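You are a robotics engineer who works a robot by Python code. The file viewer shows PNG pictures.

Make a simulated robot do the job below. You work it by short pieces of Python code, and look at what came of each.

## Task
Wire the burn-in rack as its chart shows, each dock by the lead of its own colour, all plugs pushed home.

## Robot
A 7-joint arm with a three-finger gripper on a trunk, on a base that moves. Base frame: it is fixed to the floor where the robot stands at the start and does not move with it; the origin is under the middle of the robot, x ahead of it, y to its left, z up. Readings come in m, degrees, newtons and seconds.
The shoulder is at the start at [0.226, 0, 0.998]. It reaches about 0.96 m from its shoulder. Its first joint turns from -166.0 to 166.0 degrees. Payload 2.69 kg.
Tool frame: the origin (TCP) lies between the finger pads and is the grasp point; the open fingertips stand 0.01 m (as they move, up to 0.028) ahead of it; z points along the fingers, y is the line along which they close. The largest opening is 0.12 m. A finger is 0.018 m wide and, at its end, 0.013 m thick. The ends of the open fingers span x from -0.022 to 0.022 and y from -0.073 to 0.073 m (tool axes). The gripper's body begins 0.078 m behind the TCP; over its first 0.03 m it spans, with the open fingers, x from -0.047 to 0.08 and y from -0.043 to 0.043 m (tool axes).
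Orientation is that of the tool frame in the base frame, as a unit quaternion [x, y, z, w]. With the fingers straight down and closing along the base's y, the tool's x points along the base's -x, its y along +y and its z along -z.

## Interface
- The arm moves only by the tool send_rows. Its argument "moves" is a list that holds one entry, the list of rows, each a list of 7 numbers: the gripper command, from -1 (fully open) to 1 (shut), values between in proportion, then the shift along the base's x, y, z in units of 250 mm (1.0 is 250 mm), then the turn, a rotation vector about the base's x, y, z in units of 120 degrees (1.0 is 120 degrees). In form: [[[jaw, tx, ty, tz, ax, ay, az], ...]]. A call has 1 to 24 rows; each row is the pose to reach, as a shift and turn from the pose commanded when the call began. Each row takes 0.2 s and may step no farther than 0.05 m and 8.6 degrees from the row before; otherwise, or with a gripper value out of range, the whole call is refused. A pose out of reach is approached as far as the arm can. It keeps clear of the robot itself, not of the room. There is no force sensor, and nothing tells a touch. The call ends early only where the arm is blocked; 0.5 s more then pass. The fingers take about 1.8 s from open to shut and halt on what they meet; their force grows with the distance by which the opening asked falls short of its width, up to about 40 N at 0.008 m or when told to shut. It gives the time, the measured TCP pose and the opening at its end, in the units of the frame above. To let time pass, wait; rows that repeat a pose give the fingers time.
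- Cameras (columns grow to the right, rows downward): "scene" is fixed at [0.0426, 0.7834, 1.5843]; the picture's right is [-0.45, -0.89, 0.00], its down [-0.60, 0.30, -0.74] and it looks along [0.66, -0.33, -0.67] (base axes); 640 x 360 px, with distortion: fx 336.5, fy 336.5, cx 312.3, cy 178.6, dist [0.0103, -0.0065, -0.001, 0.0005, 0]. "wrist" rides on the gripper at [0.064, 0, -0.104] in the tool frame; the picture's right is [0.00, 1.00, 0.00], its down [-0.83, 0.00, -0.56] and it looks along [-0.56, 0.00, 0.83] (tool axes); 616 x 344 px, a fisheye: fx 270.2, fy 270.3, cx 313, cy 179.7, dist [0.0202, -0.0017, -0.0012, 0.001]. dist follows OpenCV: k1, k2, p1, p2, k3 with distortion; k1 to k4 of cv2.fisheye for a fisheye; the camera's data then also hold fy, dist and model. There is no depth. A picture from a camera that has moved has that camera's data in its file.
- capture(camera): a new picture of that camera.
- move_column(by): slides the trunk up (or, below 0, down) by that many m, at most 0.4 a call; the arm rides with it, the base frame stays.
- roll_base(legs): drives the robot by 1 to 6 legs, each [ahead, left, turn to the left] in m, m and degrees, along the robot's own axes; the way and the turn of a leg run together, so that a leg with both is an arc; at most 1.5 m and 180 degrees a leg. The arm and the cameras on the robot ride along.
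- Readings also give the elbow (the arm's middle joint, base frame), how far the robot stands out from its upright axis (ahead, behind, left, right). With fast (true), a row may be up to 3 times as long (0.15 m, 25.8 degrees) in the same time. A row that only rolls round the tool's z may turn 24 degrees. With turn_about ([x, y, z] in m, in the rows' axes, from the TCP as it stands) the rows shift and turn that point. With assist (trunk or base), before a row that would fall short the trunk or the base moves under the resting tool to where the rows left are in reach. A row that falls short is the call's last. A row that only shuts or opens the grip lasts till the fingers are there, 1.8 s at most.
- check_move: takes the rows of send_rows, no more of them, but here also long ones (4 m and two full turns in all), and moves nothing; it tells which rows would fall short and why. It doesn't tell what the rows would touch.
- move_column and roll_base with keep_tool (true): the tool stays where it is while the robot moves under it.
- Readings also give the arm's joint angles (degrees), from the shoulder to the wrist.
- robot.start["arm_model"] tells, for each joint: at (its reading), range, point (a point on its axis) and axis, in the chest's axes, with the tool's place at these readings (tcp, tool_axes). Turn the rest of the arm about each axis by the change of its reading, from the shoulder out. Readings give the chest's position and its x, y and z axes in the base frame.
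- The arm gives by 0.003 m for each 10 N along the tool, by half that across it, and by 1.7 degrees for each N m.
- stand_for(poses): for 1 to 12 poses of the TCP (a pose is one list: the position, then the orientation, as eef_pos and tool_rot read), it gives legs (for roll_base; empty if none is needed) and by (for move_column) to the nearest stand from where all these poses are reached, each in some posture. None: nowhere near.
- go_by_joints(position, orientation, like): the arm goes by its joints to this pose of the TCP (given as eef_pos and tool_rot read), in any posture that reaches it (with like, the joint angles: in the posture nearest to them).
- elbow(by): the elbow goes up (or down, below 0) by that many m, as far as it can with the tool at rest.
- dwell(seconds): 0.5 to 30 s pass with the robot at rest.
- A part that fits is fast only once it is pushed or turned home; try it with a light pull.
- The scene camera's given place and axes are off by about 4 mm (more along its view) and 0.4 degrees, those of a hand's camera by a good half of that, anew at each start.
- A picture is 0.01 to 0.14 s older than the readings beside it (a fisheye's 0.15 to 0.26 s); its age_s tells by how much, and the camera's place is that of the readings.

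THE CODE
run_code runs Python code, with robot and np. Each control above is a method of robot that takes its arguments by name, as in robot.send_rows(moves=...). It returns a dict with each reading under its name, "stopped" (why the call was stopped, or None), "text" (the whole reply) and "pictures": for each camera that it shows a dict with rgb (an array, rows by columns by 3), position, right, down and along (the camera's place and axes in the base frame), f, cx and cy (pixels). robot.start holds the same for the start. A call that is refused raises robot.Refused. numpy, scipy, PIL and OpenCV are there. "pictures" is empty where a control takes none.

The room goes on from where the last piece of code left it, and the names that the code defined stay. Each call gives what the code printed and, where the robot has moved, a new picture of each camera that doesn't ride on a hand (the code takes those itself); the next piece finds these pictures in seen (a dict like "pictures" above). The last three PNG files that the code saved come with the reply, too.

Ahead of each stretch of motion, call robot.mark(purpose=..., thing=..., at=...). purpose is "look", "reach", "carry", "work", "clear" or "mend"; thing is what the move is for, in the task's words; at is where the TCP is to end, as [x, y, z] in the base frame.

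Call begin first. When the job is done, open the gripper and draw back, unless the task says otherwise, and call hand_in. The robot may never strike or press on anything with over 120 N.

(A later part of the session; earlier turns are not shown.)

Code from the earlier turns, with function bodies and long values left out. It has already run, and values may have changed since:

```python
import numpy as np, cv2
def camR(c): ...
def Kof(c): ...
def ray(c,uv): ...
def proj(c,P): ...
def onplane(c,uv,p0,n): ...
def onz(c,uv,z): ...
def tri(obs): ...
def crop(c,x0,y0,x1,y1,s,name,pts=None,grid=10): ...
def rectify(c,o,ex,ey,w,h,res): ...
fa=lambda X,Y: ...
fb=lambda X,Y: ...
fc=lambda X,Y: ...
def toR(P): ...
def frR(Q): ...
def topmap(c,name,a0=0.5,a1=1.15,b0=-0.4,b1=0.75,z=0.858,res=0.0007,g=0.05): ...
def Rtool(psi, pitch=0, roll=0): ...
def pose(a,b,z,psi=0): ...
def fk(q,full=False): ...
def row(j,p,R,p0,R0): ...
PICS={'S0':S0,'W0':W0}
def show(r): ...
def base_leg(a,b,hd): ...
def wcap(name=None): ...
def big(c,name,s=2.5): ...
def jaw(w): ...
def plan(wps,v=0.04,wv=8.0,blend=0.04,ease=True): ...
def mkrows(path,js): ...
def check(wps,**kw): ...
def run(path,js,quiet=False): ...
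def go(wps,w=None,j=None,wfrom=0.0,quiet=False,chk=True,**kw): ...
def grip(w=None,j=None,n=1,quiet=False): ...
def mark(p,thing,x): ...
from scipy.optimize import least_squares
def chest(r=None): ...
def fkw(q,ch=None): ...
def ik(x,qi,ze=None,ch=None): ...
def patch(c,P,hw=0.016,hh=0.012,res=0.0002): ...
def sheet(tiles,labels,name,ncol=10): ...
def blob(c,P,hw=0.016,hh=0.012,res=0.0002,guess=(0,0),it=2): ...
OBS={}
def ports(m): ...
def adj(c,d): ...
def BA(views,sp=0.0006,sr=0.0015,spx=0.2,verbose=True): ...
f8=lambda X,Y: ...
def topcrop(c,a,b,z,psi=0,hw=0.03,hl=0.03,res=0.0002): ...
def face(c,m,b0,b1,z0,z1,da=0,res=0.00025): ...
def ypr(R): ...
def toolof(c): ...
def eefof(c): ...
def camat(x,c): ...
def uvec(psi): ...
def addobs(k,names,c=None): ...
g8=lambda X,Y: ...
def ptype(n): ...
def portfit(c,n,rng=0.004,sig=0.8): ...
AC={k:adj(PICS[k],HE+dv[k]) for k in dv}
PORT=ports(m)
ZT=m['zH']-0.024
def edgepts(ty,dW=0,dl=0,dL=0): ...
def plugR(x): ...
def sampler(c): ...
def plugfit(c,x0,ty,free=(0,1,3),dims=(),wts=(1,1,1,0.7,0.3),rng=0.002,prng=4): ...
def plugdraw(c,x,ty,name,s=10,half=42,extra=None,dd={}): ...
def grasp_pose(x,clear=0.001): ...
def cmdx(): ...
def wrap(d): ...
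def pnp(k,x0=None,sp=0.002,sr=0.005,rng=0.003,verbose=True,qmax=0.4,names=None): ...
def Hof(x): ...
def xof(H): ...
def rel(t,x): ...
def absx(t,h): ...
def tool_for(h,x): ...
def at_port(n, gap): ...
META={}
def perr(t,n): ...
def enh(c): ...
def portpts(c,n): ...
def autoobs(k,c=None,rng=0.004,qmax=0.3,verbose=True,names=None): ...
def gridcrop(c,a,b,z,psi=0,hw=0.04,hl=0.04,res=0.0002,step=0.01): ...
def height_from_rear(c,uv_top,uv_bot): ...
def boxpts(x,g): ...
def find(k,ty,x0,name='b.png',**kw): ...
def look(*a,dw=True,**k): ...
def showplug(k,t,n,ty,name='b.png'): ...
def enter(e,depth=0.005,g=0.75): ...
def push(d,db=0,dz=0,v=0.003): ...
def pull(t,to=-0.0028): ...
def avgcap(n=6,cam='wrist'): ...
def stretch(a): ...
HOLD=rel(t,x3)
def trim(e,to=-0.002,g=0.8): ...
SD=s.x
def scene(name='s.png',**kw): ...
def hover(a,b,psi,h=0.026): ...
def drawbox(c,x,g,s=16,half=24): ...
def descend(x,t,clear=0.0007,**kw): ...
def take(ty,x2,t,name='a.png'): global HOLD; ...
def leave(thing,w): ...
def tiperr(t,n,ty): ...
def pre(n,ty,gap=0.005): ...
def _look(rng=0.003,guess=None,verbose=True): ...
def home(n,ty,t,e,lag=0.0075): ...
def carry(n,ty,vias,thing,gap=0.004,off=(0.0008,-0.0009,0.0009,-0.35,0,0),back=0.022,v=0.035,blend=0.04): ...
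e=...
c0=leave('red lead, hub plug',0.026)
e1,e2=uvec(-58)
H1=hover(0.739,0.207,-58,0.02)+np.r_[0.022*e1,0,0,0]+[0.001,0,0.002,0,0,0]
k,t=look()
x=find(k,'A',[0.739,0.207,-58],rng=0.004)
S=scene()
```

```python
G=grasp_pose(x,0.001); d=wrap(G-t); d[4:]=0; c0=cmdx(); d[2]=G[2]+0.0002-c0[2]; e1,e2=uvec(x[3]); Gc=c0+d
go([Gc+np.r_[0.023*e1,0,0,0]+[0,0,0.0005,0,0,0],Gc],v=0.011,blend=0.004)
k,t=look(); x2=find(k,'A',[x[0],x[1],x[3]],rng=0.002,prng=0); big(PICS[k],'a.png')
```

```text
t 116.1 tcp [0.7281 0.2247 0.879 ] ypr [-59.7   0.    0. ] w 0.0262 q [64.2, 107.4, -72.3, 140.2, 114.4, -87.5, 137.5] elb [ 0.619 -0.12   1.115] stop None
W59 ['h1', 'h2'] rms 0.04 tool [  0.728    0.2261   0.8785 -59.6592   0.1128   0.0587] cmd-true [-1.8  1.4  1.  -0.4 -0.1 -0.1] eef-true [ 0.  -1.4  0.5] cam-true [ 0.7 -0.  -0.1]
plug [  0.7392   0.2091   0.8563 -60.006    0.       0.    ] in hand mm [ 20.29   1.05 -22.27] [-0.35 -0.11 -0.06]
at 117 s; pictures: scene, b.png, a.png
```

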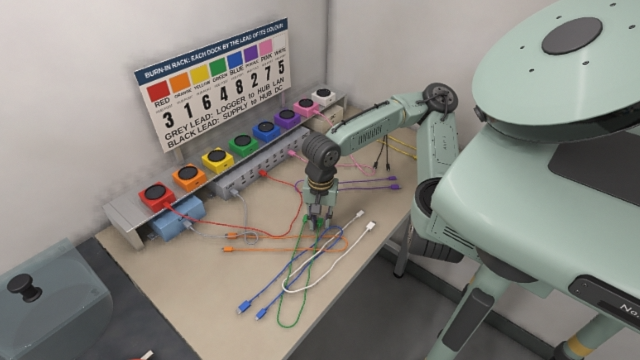

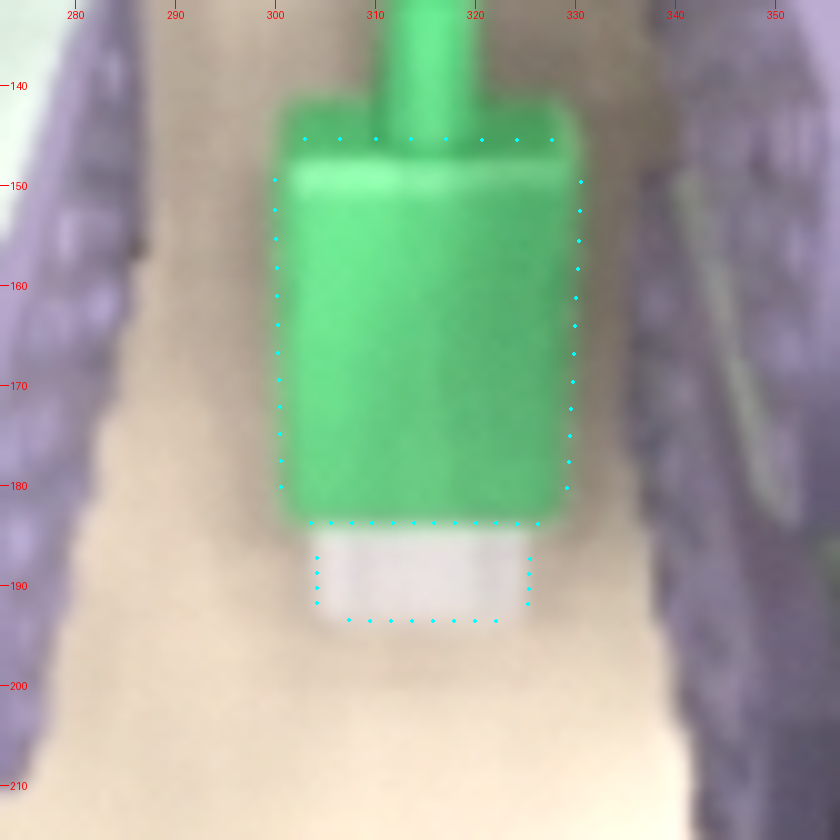

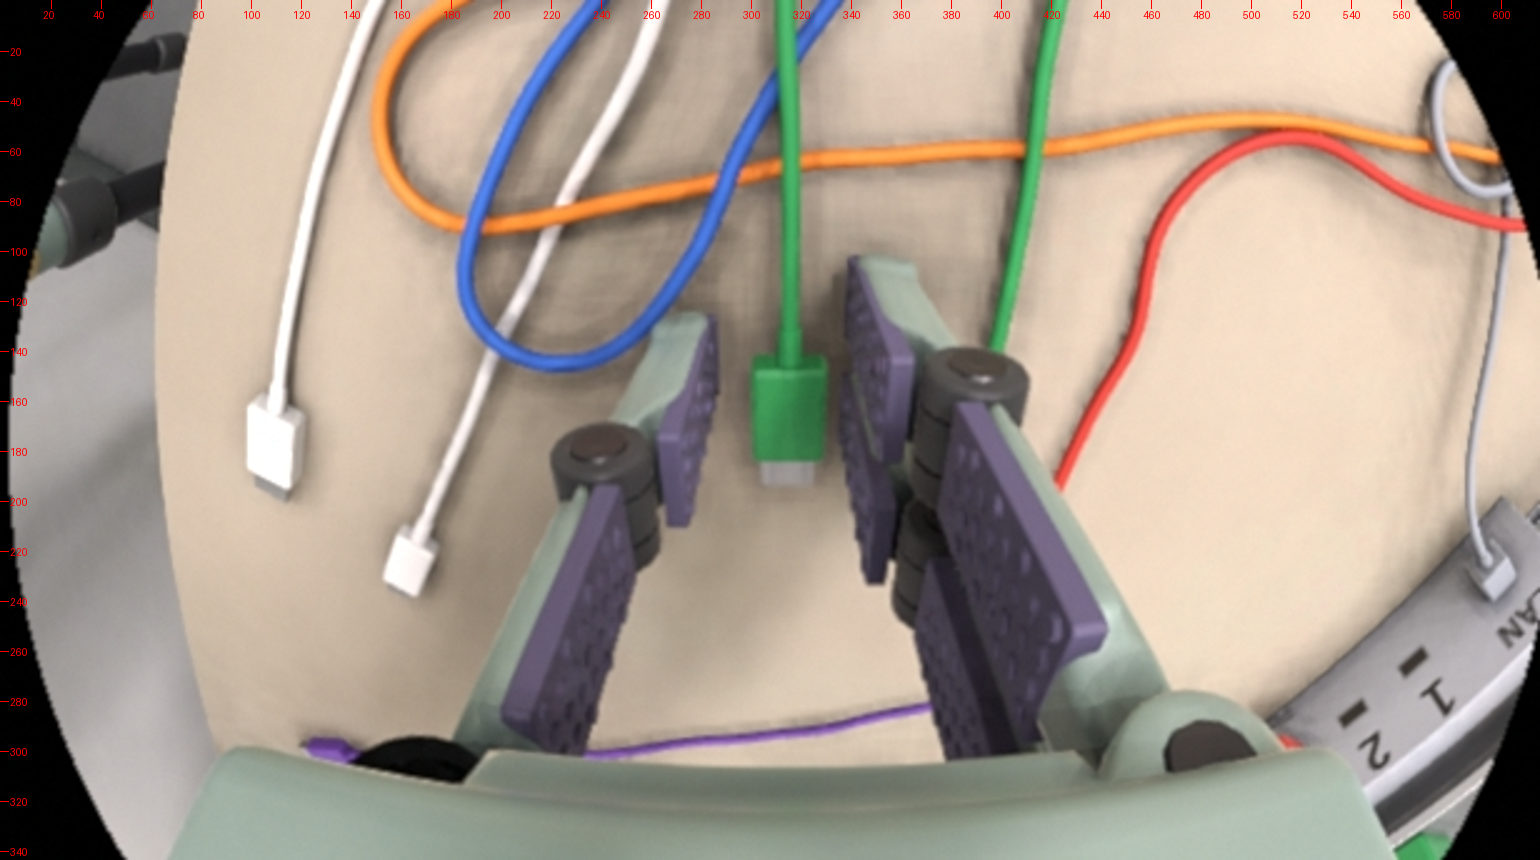

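```python
def nudge(x2,t,ahead=0.0228,dz=0.0,g=1.0):
    h=rel(t,x2); e1,e2=uvec(t[3]); d=(h[0]-ahead)*e1+(h[1]+0.0008)*e2*0.8
    go([cmdx()+np.r_[g*d[:2],dz,0,0,0]],v=0.003,ease=False,chk=False)
nudge(x2,t,dz=0.0003)
k,t=look(); x2=find(k,'A',[x2[0],x2[1],x2[3]],rng=0.001,prng=0); h=rel(t,x2)
def okgrasp(h,lo=0.0212,hi=0.0245): return lo<h[0]<hi and abs(h[1]+0.0007)<0.003 and h[2]>-0.0248
if okgrasp(h): k,t=take('A',x2,t)
```

```text
t 117.2 tcp [0.7283 0.2282 0.8791] ypr [-59.7   0.    0. ] w 0.0262 q [63.7, 107.5, -72.3, 140.2, 114.5, -87.4, 137.9] elb [ 0.621 -0.115  1.118] stop None
W60 ['h1', 'h2'] rms 0.03 tool [  0.727    0.2289   0.8788 -59.6548   0.1662   0.0153] cmd-true [-0.8  1.4  0.9 -0.4 -0.2 -0. ] eef-true [ 1.3 -0.7  0.3] cam-true [0.1 0.6 0.1]
plug [  0.7386   0.2088   0.8563 -60.7008   0.       0.    ] in hand mm [ 23.14  -0.15 -22.62] [-1.05 -0.17 -0.02]
t 118.9 tcp [0.7282 0.2284 0.879 ] ypr [-59.85  -0.11   0.04] w 0.0159 q [63.7, 107.5, -72.3, 140.2, 114.5, -87.4, 137.9] elb [ 0.621 -0.115  1.118] stop None
W61 ['h1', 'h2'] rms 0.03 tool [  0.7269   0.2289   0.8788 -59.6509   0.168    0.0071] cmd-true [-0.7  1.4  0.9 -0.4 -0.2 -0. ] eef-true [ 1.3 -0.6  0.2] cam-true [0.1 0.6 0.1]
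plug [  0.7379   0.2082   0.8563 -60.5251   0.       0.    ] in hand mm [ 23.39  -0.95 -22.62] [-0.87 -0.17 -0.01]
size-based dz mm 4.12
at 119 s; pictures: scene, b.png, a.png
```

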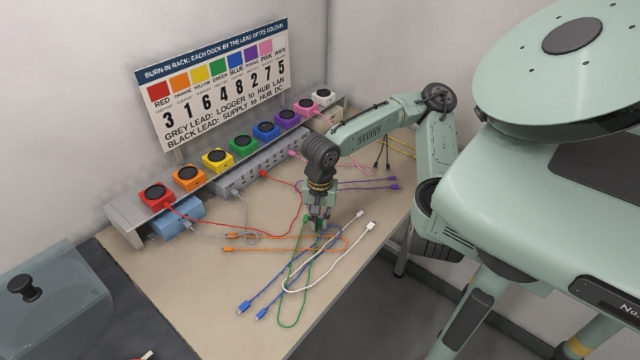

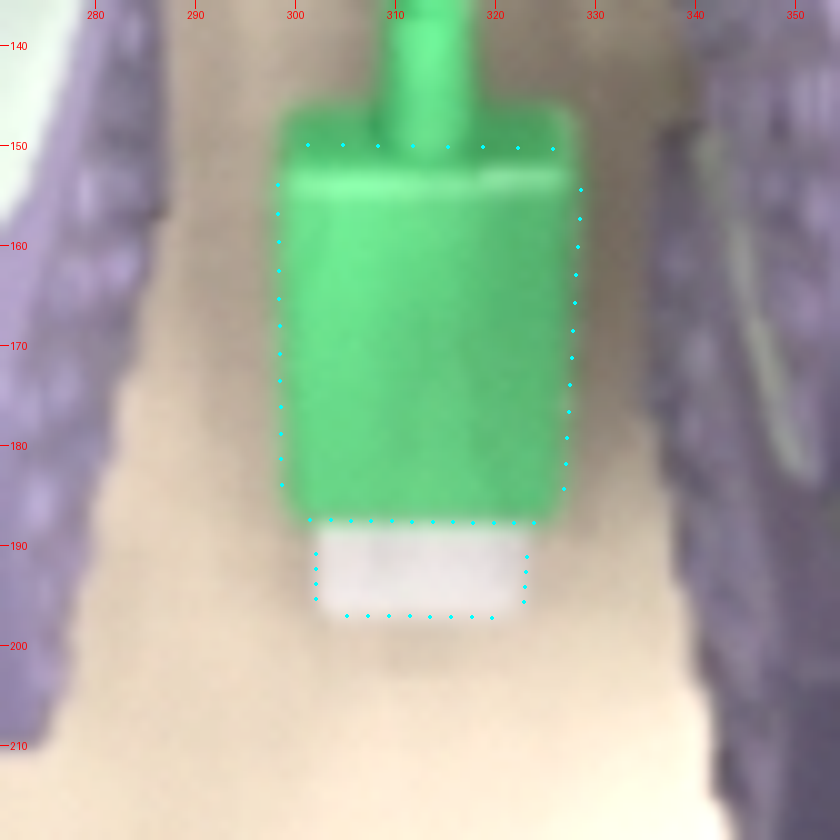

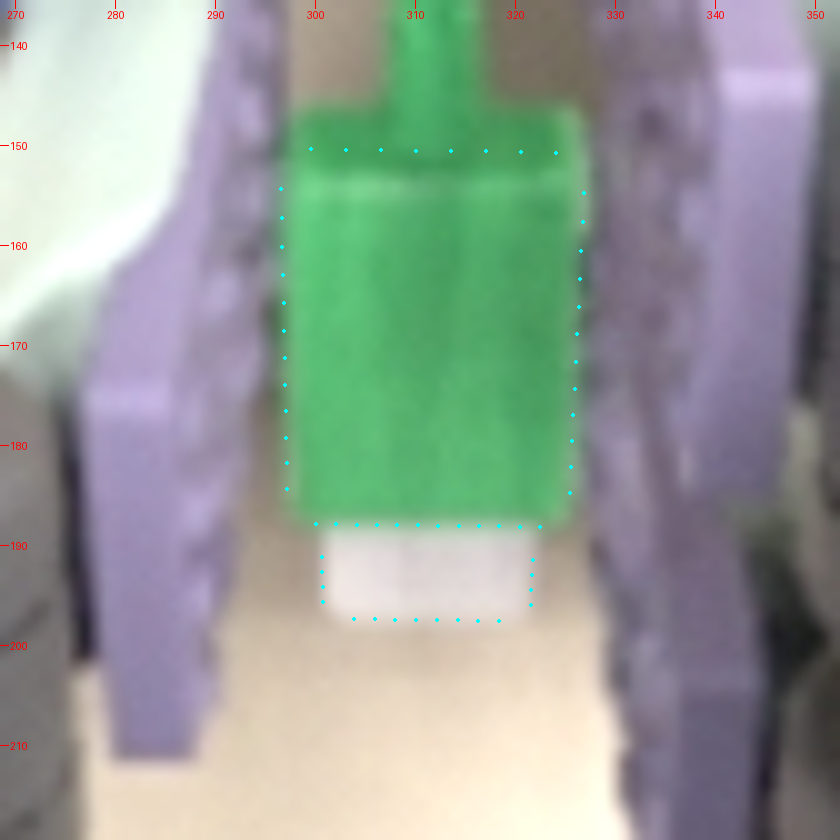

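```python
HOLD[4]=-2.5
c0=cmdx(); e1,e2=uvec(-60)
k,t,e=carry('h4','A',[c0+np.r_[0.012*e1[:2],0.035,0,0,0],(0.82,0.145,0.935,-30,0,0),(0.91,0.15,0.92,-3,2,0)],'green lead, hub plug into port 4'); S=scene()
```

```text
t 121.8 tcp [0.9674 0.1587 0.8989] ypr [ 0.56 -2.23 -0.  ] w 0.0159 q [50.3, 99.0, -78.6, 96.5, 98.7, -98.6, 46.7] elb [ 0.691 -0.078  1.065] stop None
W62 ['hDC', 'h1', 'h6', 'purple', 'h8'] rms 0.07 tool [0.9671 0.1592 0.8972 0.8458 2.3913 0.1074] cmd-true [ 0.4 -1.5  1.6 -0.3  0.1 -0.1] eef-true [ 0.2 -1.   1.7] cam-true [ 0.7 -1.   1.1]
tip vs h4 a -3.60  b 0.66  z -0.76 mm  ypr [-0.02 -0.11  0.14]
at 122 s; pictures: scene, b.png, c.png, s.png
```

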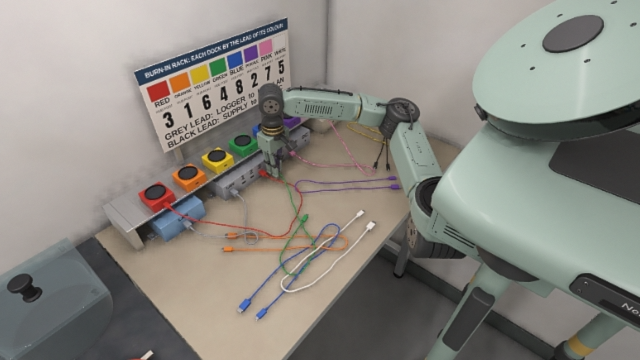

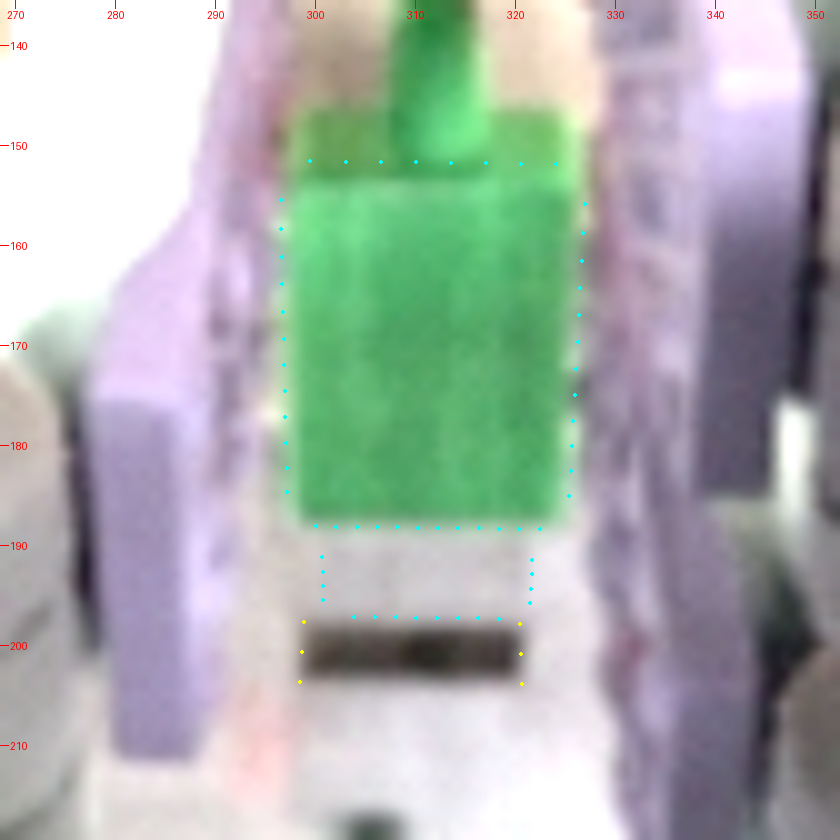

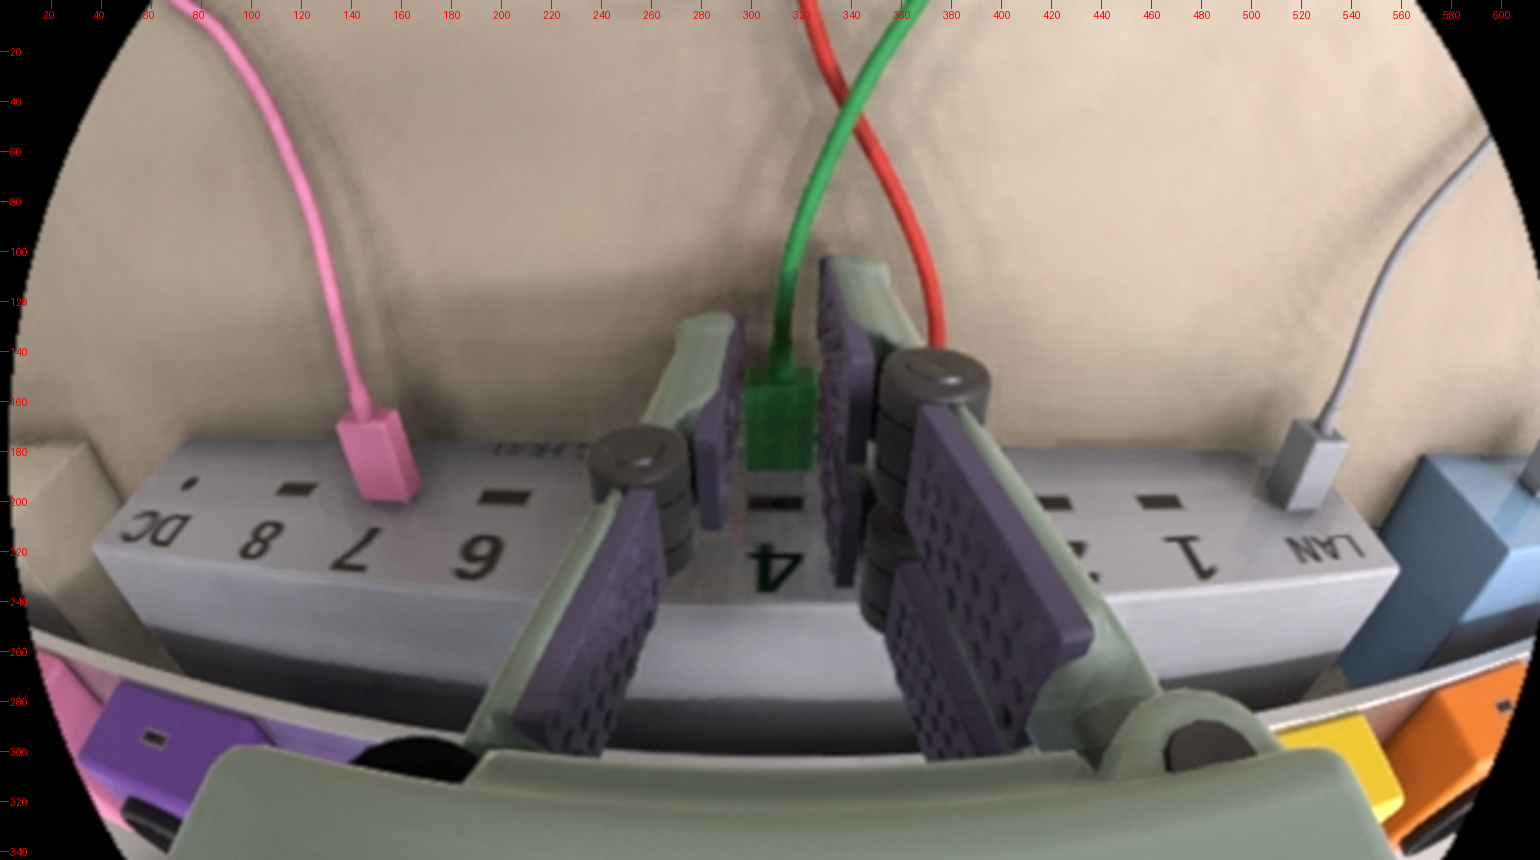

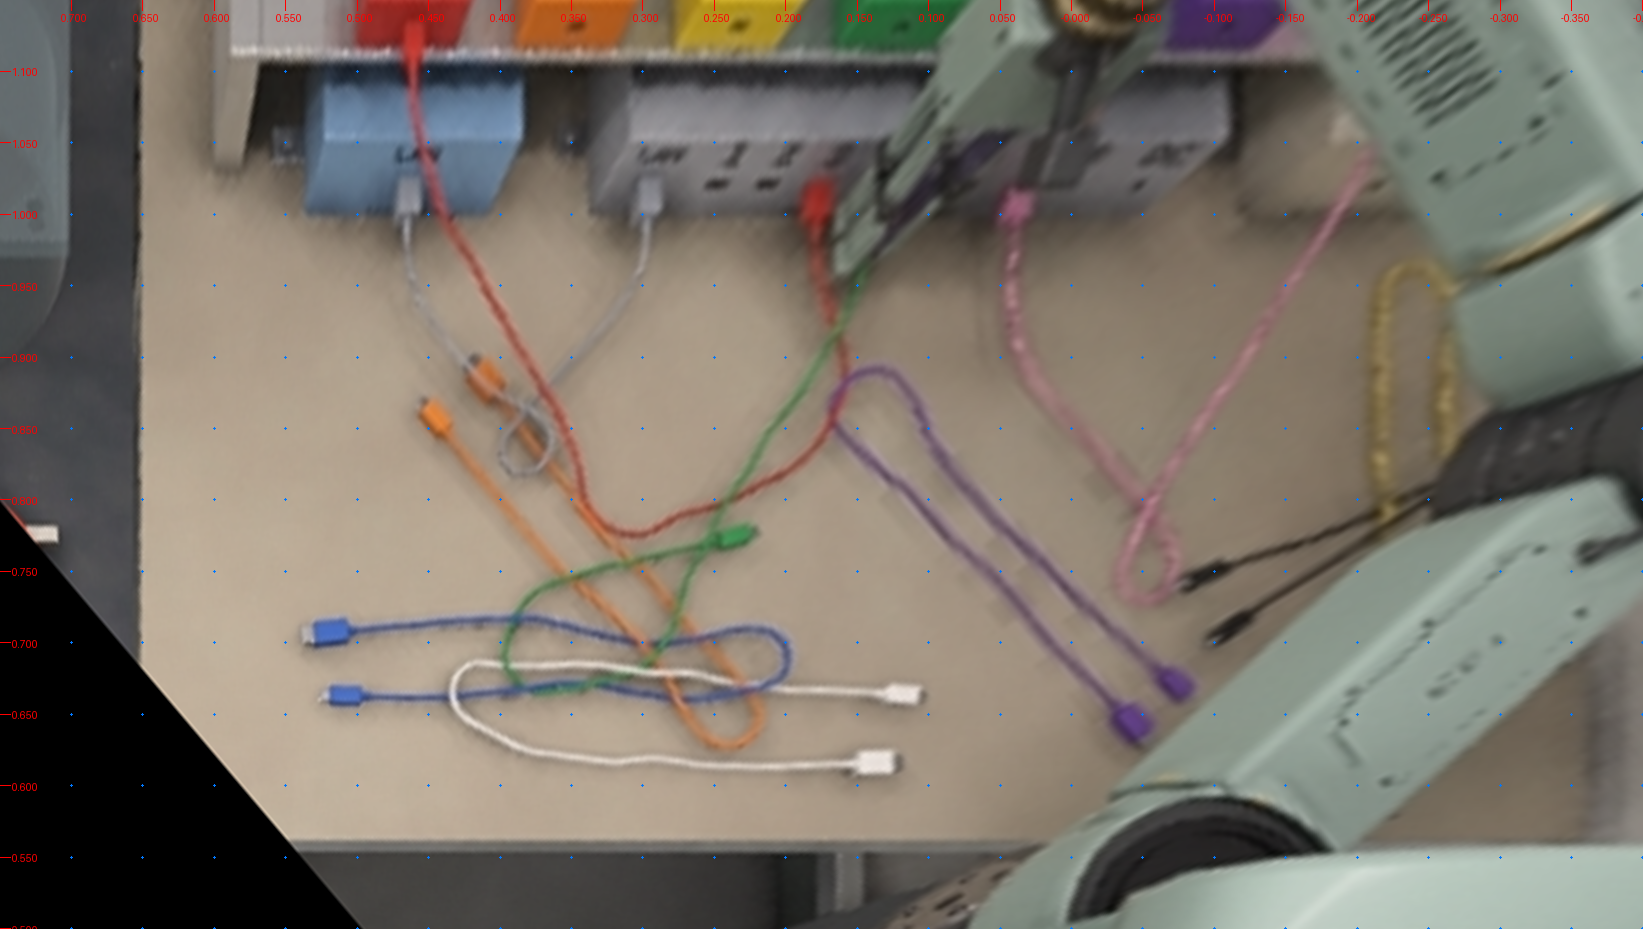

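```python
e[2]-=0.0002
enter(e,depth=0.0035,g=0.9); k,t=look(); e=tiperr(t,'h4','A'); showplug(k,t,'h4','A')
if e[0]>0.0008: k,t,e,ok=home('h4','A',t,e)
```

```text
t 123.7 tcp [0.9714 0.1573 0.8988] ypr [ 0.56 -2.07 -0.2 ] w 0.0159 q [49.6, 99.0, -78.7, 95.1, 98.5, -98.9, 45.8] elb [ 0.696 -0.076  1.065] stop None
W63 ['hDC', 'h1', 'h2', 'h6', 'purple', 'h8'] rms 0.05 tool [0.9725 0.1588 0.8981 1.0768 2.2906 0.039 ] cmd-true [ 2.  -1.7  1.5 -0.6  0.2 -0.1] eef-true [-1.1 -1.5  0.7] cam-true [ 1.3 -0.4  0.3]
tip vs h4 a 1.79  b 0.35  z 0.13 mm  ypr [ 0.21 -0.21  0.07]
t 124.9 tcp [0.978  0.1577 0.9003] ypr [ 0.56 -1.73 -0.13] w 0.0159 q [48.9, 99.0, -78.8, 93.8, 98.4, -99.3, 45.4] elb [ 0.699 -0.072  1.066] stop None
advanced 6.6 mm
t 125.8 tcp [0.9783 0.1575 0.8989] ypr [ 0.89 -1.03 -0.1 ] w 0.0159 q [48.1, 98.8, -79.0, 92.4, 98.6, -99.9, 44.4] elb [ 0.705 -0.069  1.065] stop None
W64 ['hDC', 'h1', 'h2', 'h6', 'purple', 'h8'] rms 0.05 tool [ 0.9785  0.1586  0.8988  1.2458  1.1594 -0.0193] cmd-true [ 7.3 -1.5  0.9 -0.7  1.3 -0. ] eef-true [-0.2 -1.2  0.1] cam-true [ 0.8 -1.   0.7]
tip vs h4 a 7.40  b 0.25  z 0.15 mm  ypr [ 0.37 -1.34 -0.  ]
t 127.0 tcp [0.9777 0.1571 0.9   ] ypr [ 0.67 -2.59  0.04] w 0.0159 q [49.2, 98.7, -78.5, 94.4, 97.8, -99.0, 45.5] elb [ 0.698 -0.074  1.062] stop None
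W65 ['hDC', 'h1', 'h2', 'h6', 'purple', 'h8'] rms 0.04 tool [0.9778 0.1586 0.898  1.0483 2.6997 0.0849] cmd-true [-1.8 -1.6  1.7 -0.5 -0.2 -0.1] eef-true [-0.1 -1.6  2. ] cam-true [ 0.2 -0.8  0.8]
tip vs h4 a 7.25  b 0.21  z 0.21 mm  ypr [0.18 0.2  0.13]
HOME and fast
at 127 s; pictures: scene, b.png
```

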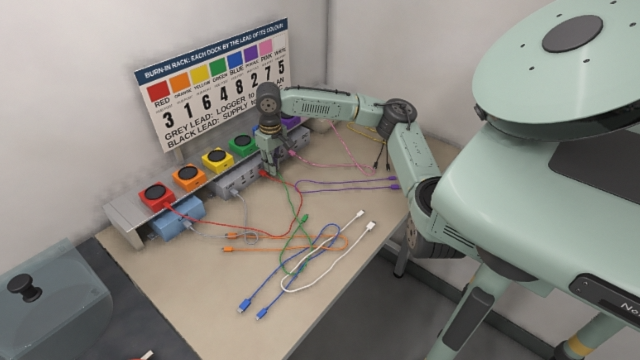

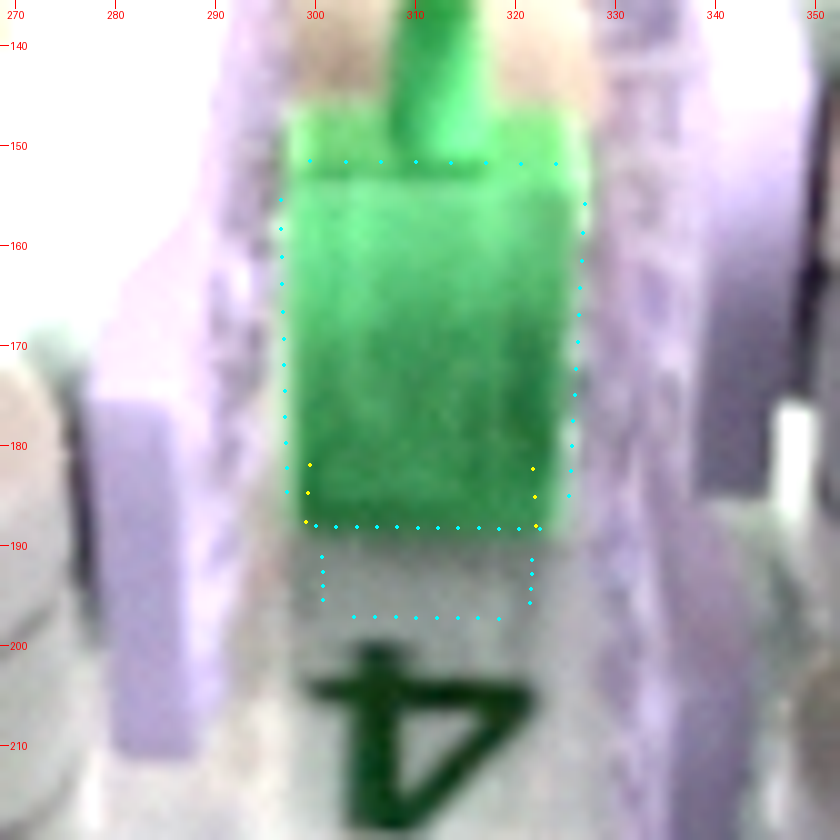

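```python
S=adj(avgcap(3,'scene'),SD)
sheet([gridcrop(S,0.655,-0.055,ZT+0.007,0,0.05,0.05,0.00015)],[''],'a.png',1)
H1=hover(0.636,-0.05,-140)
print(check([cmdx()+[-0.004,0,0.04,0,0,0],(0.8,0.05,0.95,-60,0,0),H1+[0,0,0.03,0,0,0],H1,H1-[0,0,0.026,0,0,0]]))
```

```text
every row is in reach
at 127 s; pictures: scene, a.png
```

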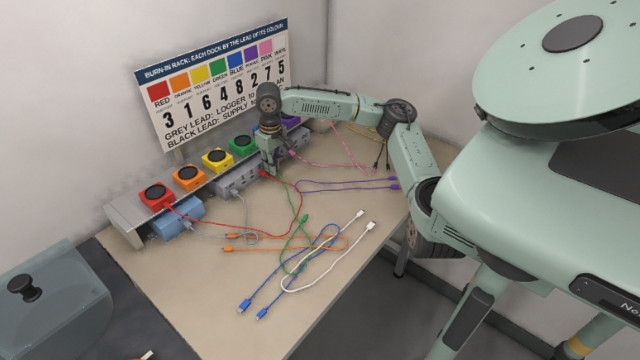

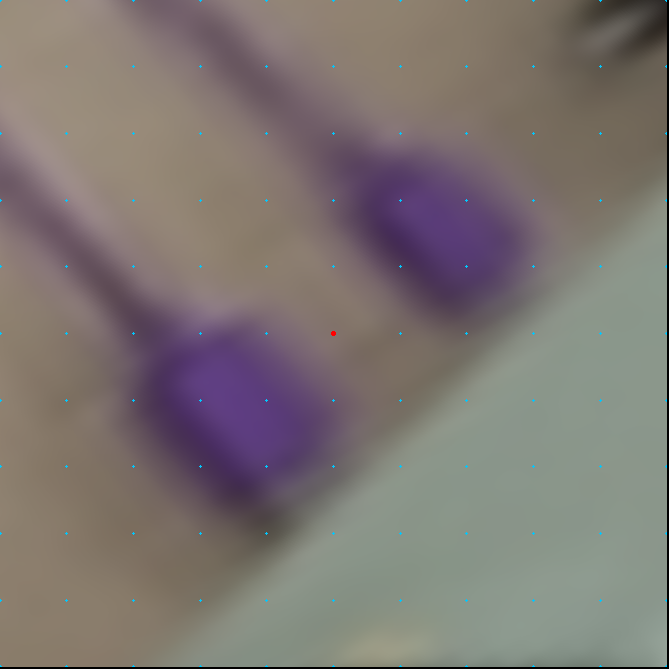

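```python
c0=leave('green lead, hub plug',0.022)
H1=hover(0.635,-0.049,-140)+[0.001,0.001,0.001,0,0,0]
mark('reach','purple lead, hub plug',H1-[0,0,0.026,0,0,0])
go([c0+[-0.004,0,0.04,0,0,0],(0.8,0.05,0.95,-60,0,0),H1+[0.004,0,0.03,0,0,0],H1],w=0.028,wfrom=0.15,blend=0.03)
k,t=look(); big(PICS[k],'a.png'); x=find(k,'A',[0.635,-0.049,-140],rng=0.005)
```

```text
t 132.4 tcp [ 0.6552 -0.0339  0.9026] ypr [-139.89    0.16   -0.04] w 0.028 q [118.0, 107.2, -69.1, 137.1, 116.9, -90.7, 162.0] elb [ 0.307 -0.14   1.121] stop None
W66 [] rms -1.00 tool [   0.6572   -0.0355    0.9019 -139.5205    0.0287    0.0844] cmd-true [-3.3  1.9  3.4 -0.5 -0.  -0.1] eef-true [-2.2  1.7  1. ] cam-true [-1.6  2.2 -0.1]
plug [   0.6418   -0.0506    0.8563 -137.1165    0.        0.    ] in hand mm [ 21.48   1.47 -45.63] [ 2.4  -0.03 -0.08]
at 133 s; pictures: scene, a.png, b.png
```

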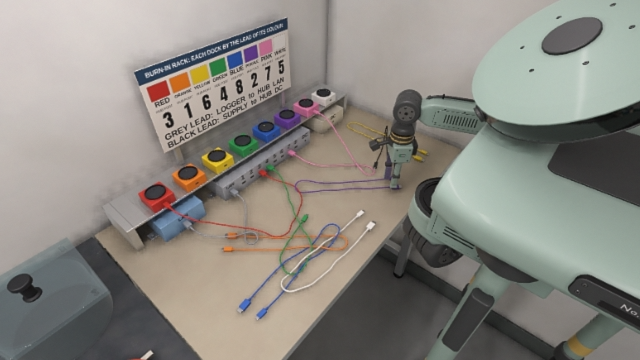

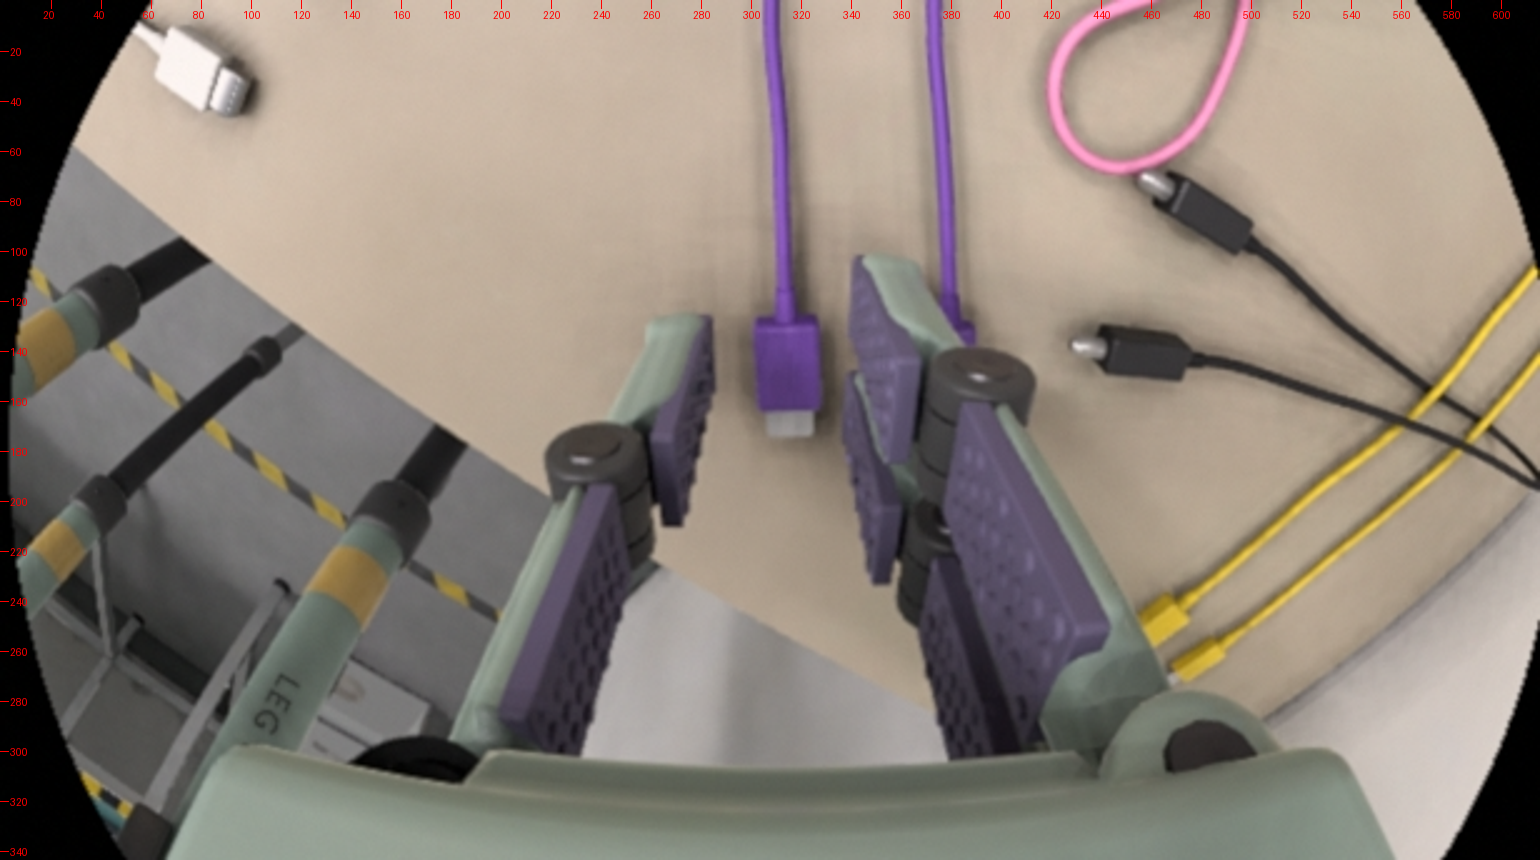

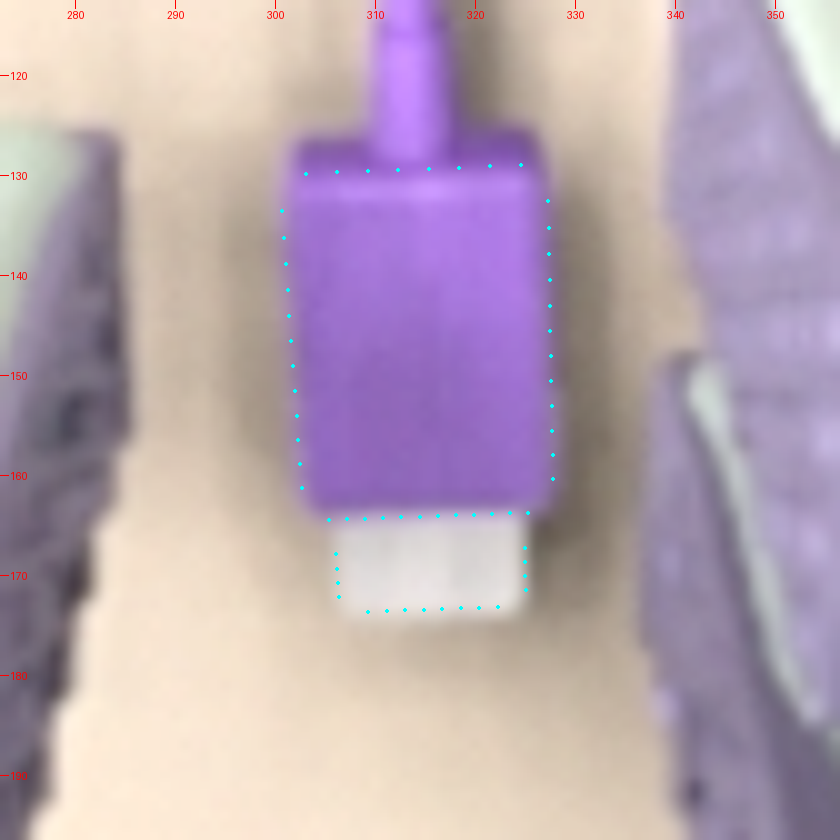

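```python
good=[v for v in META.values() if v['n']>=4][3:]
CB=np.mean([wrap(v['cam']-v['t']) for v in good],0); EB=np.mean([wrap(v['eef']-v['t']) for v in good],0)
print(CB*[1e3,1e3,1e3,1,1,1],np.std([wrap(v['cam']-v['t']) for v in good],0)*[1e3,1e3,1e3,1,1,1]); print(EB*[1e3,1e3,1e3,1,1,1],np.std([wrap(v['eef']-v['t']) for v in good],0)*[1e3,1e3,1e3,1,1,1])
def readpose(c):
    a=toolof(c)-CB; b=eefof(c)-EB; return a+wrap(b-a)/2
_pnp0=pnp
def pnp(k,x0=None,sp=0.0013,sr=0.003,rng=0.003,verbose=True,qmax=0.4,names=None):
    c=PICS[k]; cb=camat(readpose(c),c); c0=cb if x0 is None else camat(x0,c)
    autoobs(k,c0,rng,qmax,verbose,names); ns=[n for (kk,n) in OBS if kk==k]
    if not ns: AC[k]=cb; return toolof(cb)
    P=frR([PORT[n] for n in ns]); U=np.array([OBS[k,n] for n in ns])
    s=least_squares(lambda d:np.r_[((proj(adj(cb,d),P)-U)/0.1).ravel(),d[:3]/sp,d[3:]/sr],np.zeros(6),x_scale=1e-3,loss='soft_l1',f_scale=2)
    AC[k]=adj(cb,s.x); return toolof(AC[k])
t=pnp(k,verbose=False); print(t); x=find(k,'A',[x[0],x[1],x[3]],rng=0.003,name=None)
descend(x,t,clear=0.001)
k,t=look(); x2=find(k,'A',[x[0],x[1],x[3]],rng=0.002,prng=0); h=rel(t,x2)
if okgrasp(h): k,t=take('A',x2,t)
```

```text
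[ 0.85896165 -0.96396638  0.62037589 -0.09854495 -0.06998921 -0.13441203] [0.82522265 0.71699715 0.53719348 0.06552401 0.10024845 0.06905092]
[ 0.34789226 -1.34320995  1.06111525 -0.36540712 -0.14154745 -0.11564659] [1.02462534 0.80355516 0.60604426 0.07720388 0.12622189 0.07934664]
[   0.65469485   -0.03240586    0.90153399 -139.49571696   -0.04449125    0.15518512]
plug [   0.6396   -0.0474    0.8563 -137.054     0.        0.    ] in hand mm [ 21.22   1.45 -45.23] [ 2.44  0.04 -0.16]
t 134.1 tcp [ 0.6575 -0.0341  0.8792] ypr [-137.63    0.1     0.06] w 0.028 q [117.4, 106.4, -72.9, 138.5, 113.5, -88.5, 160.4] elb [ 0.313 -0.143  1.11 ] stop None
W67 [] rms -1.00 tool [   0.6569   -0.0328    0.8788 -137.2794    0.0739    0.1715] cmd-true [-0.9 -0.4  1.9 -0.3 -0.1 -0.2] eef-true [ 0.5 -1.1  0.6] cam-true [ 0.7 -1.2  1.1]
plug [   0.6397   -0.0481    0.8563 -136.8496    0.        0.    ] in hand mm [ 22.95  -0.58 -22.51] [ 0.43 -0.08 -0.17]
t 135.6 tcp [ 0.6574 -0.034   0.8794] ypr [-137.63    0.1     0.06] w 0.0161 q [117.4, 106.4, -72.9, 138.5, 113.5, -88.5, 160.4] elb [ 0.313 -0.143  1.11 ] stop None
W68 [] rms -1.00 tool [   0.6569   -0.0328    0.8788 -137.2797    0.0728    0.1696] cmd-true [-0.9 -0.4  1.9 -0.3 -0.1 -0.2] eef-true [ 0.5 -1.1  0.6] cam-true [ 0.7 -1.2  1.1]
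plug [   0.6394   -0.0477    0.8563 -137.9219    0.        0.    ] in hand mm [ 22.92  -1.05 -22.51] [-0.64 -0.07 -0.17]
size-based dz mm 1.73
at 136 s; pictures: scene, b.png, a.png
```

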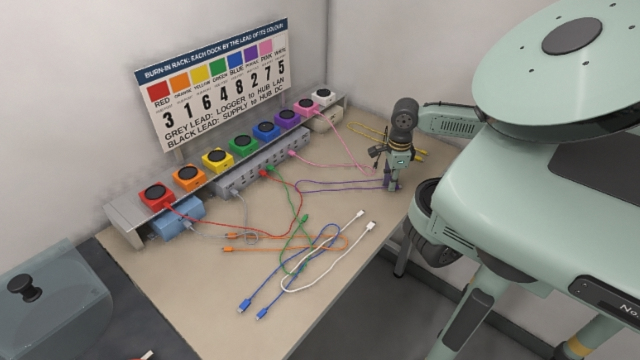

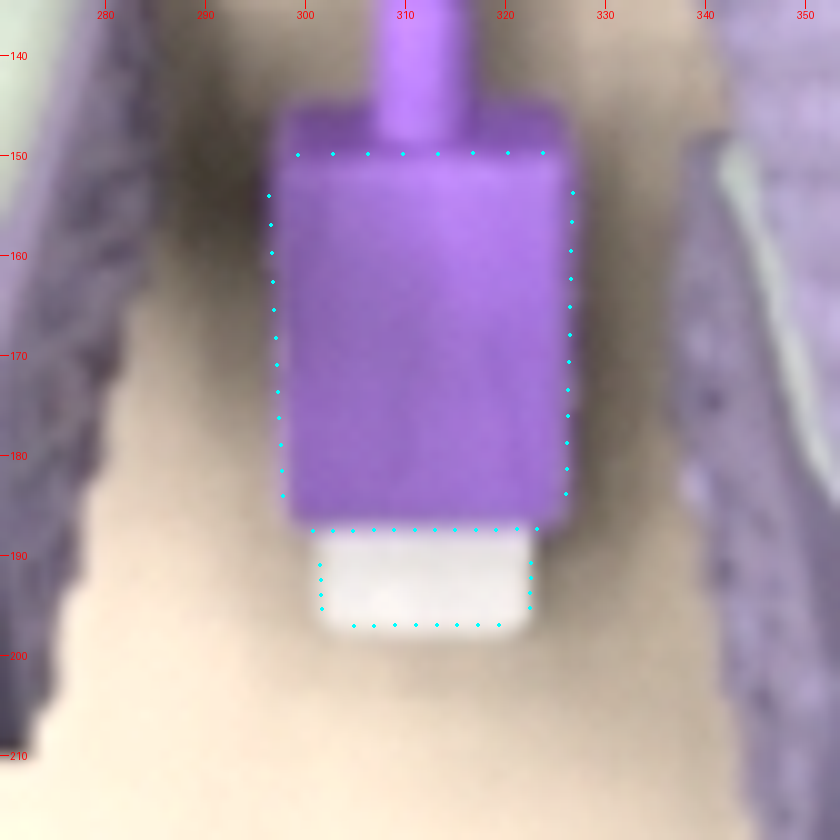

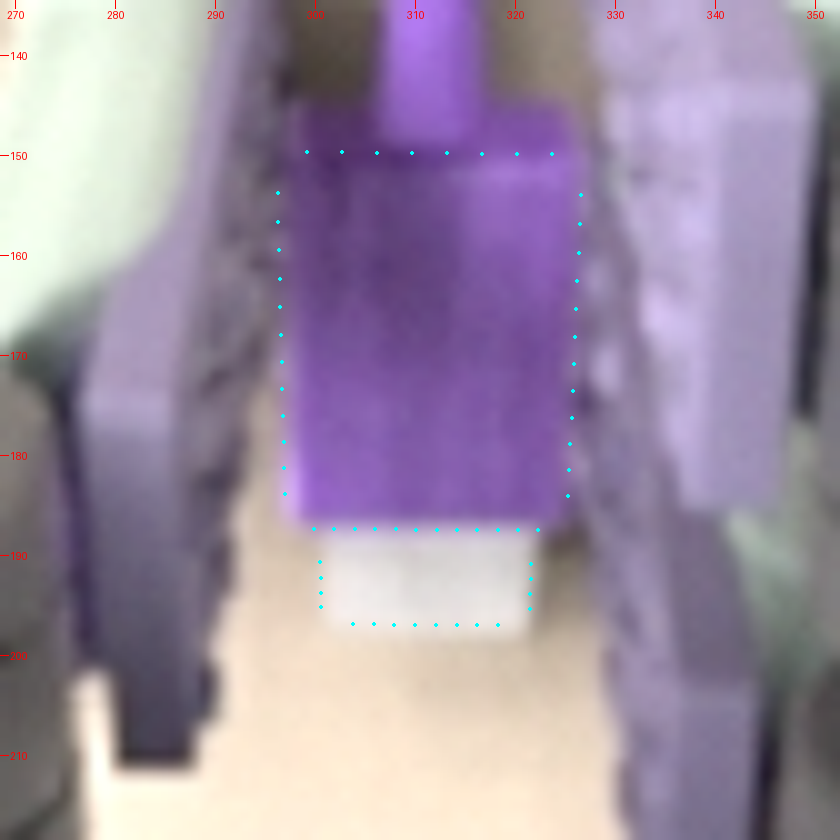

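```python
c0=cmdx()
k,t,e=carry('h2','A',[c0+[0.003,0,0.045,0,0,0],(0.77,0.0,0.95,-85,0,0),(0.88,0.17,0.955,-20,0,0),(0.925,0.228,0.925,0,0,0)],'purple lead, hub plug into port 2'); S=scene()
```

```text
t 140.5 tcp [0.9675 0.2243 0.8985] ypr [ 0.42 -0.11 -0.02] w 0.0161 q [41.8, 100.1, -79.4, 93.6, 100.8, -99.7, 52.8] elb [ 0.729 -0.038  1.066] stop None
W69 ['hDC', 'orange', 'h5', 'h6', 'h8'] rms 0.04 tool [0.9679 0.2254 0.8975 0.7071 0.2552 0.0925] cmd-true [ 0.9  0.5  2.1 -0.4 -0.2 -0.1] eef-true [-0.6 -1.   0.9] cam-true [ 0.  -0.6 -0.1]
tip vs h2 a -4.05  b -1.32  z -1.13 mm  ypr [0.06 0.18 0.1 ]
at 141 s; pictures: scene, b.png, c.png, s.png
```

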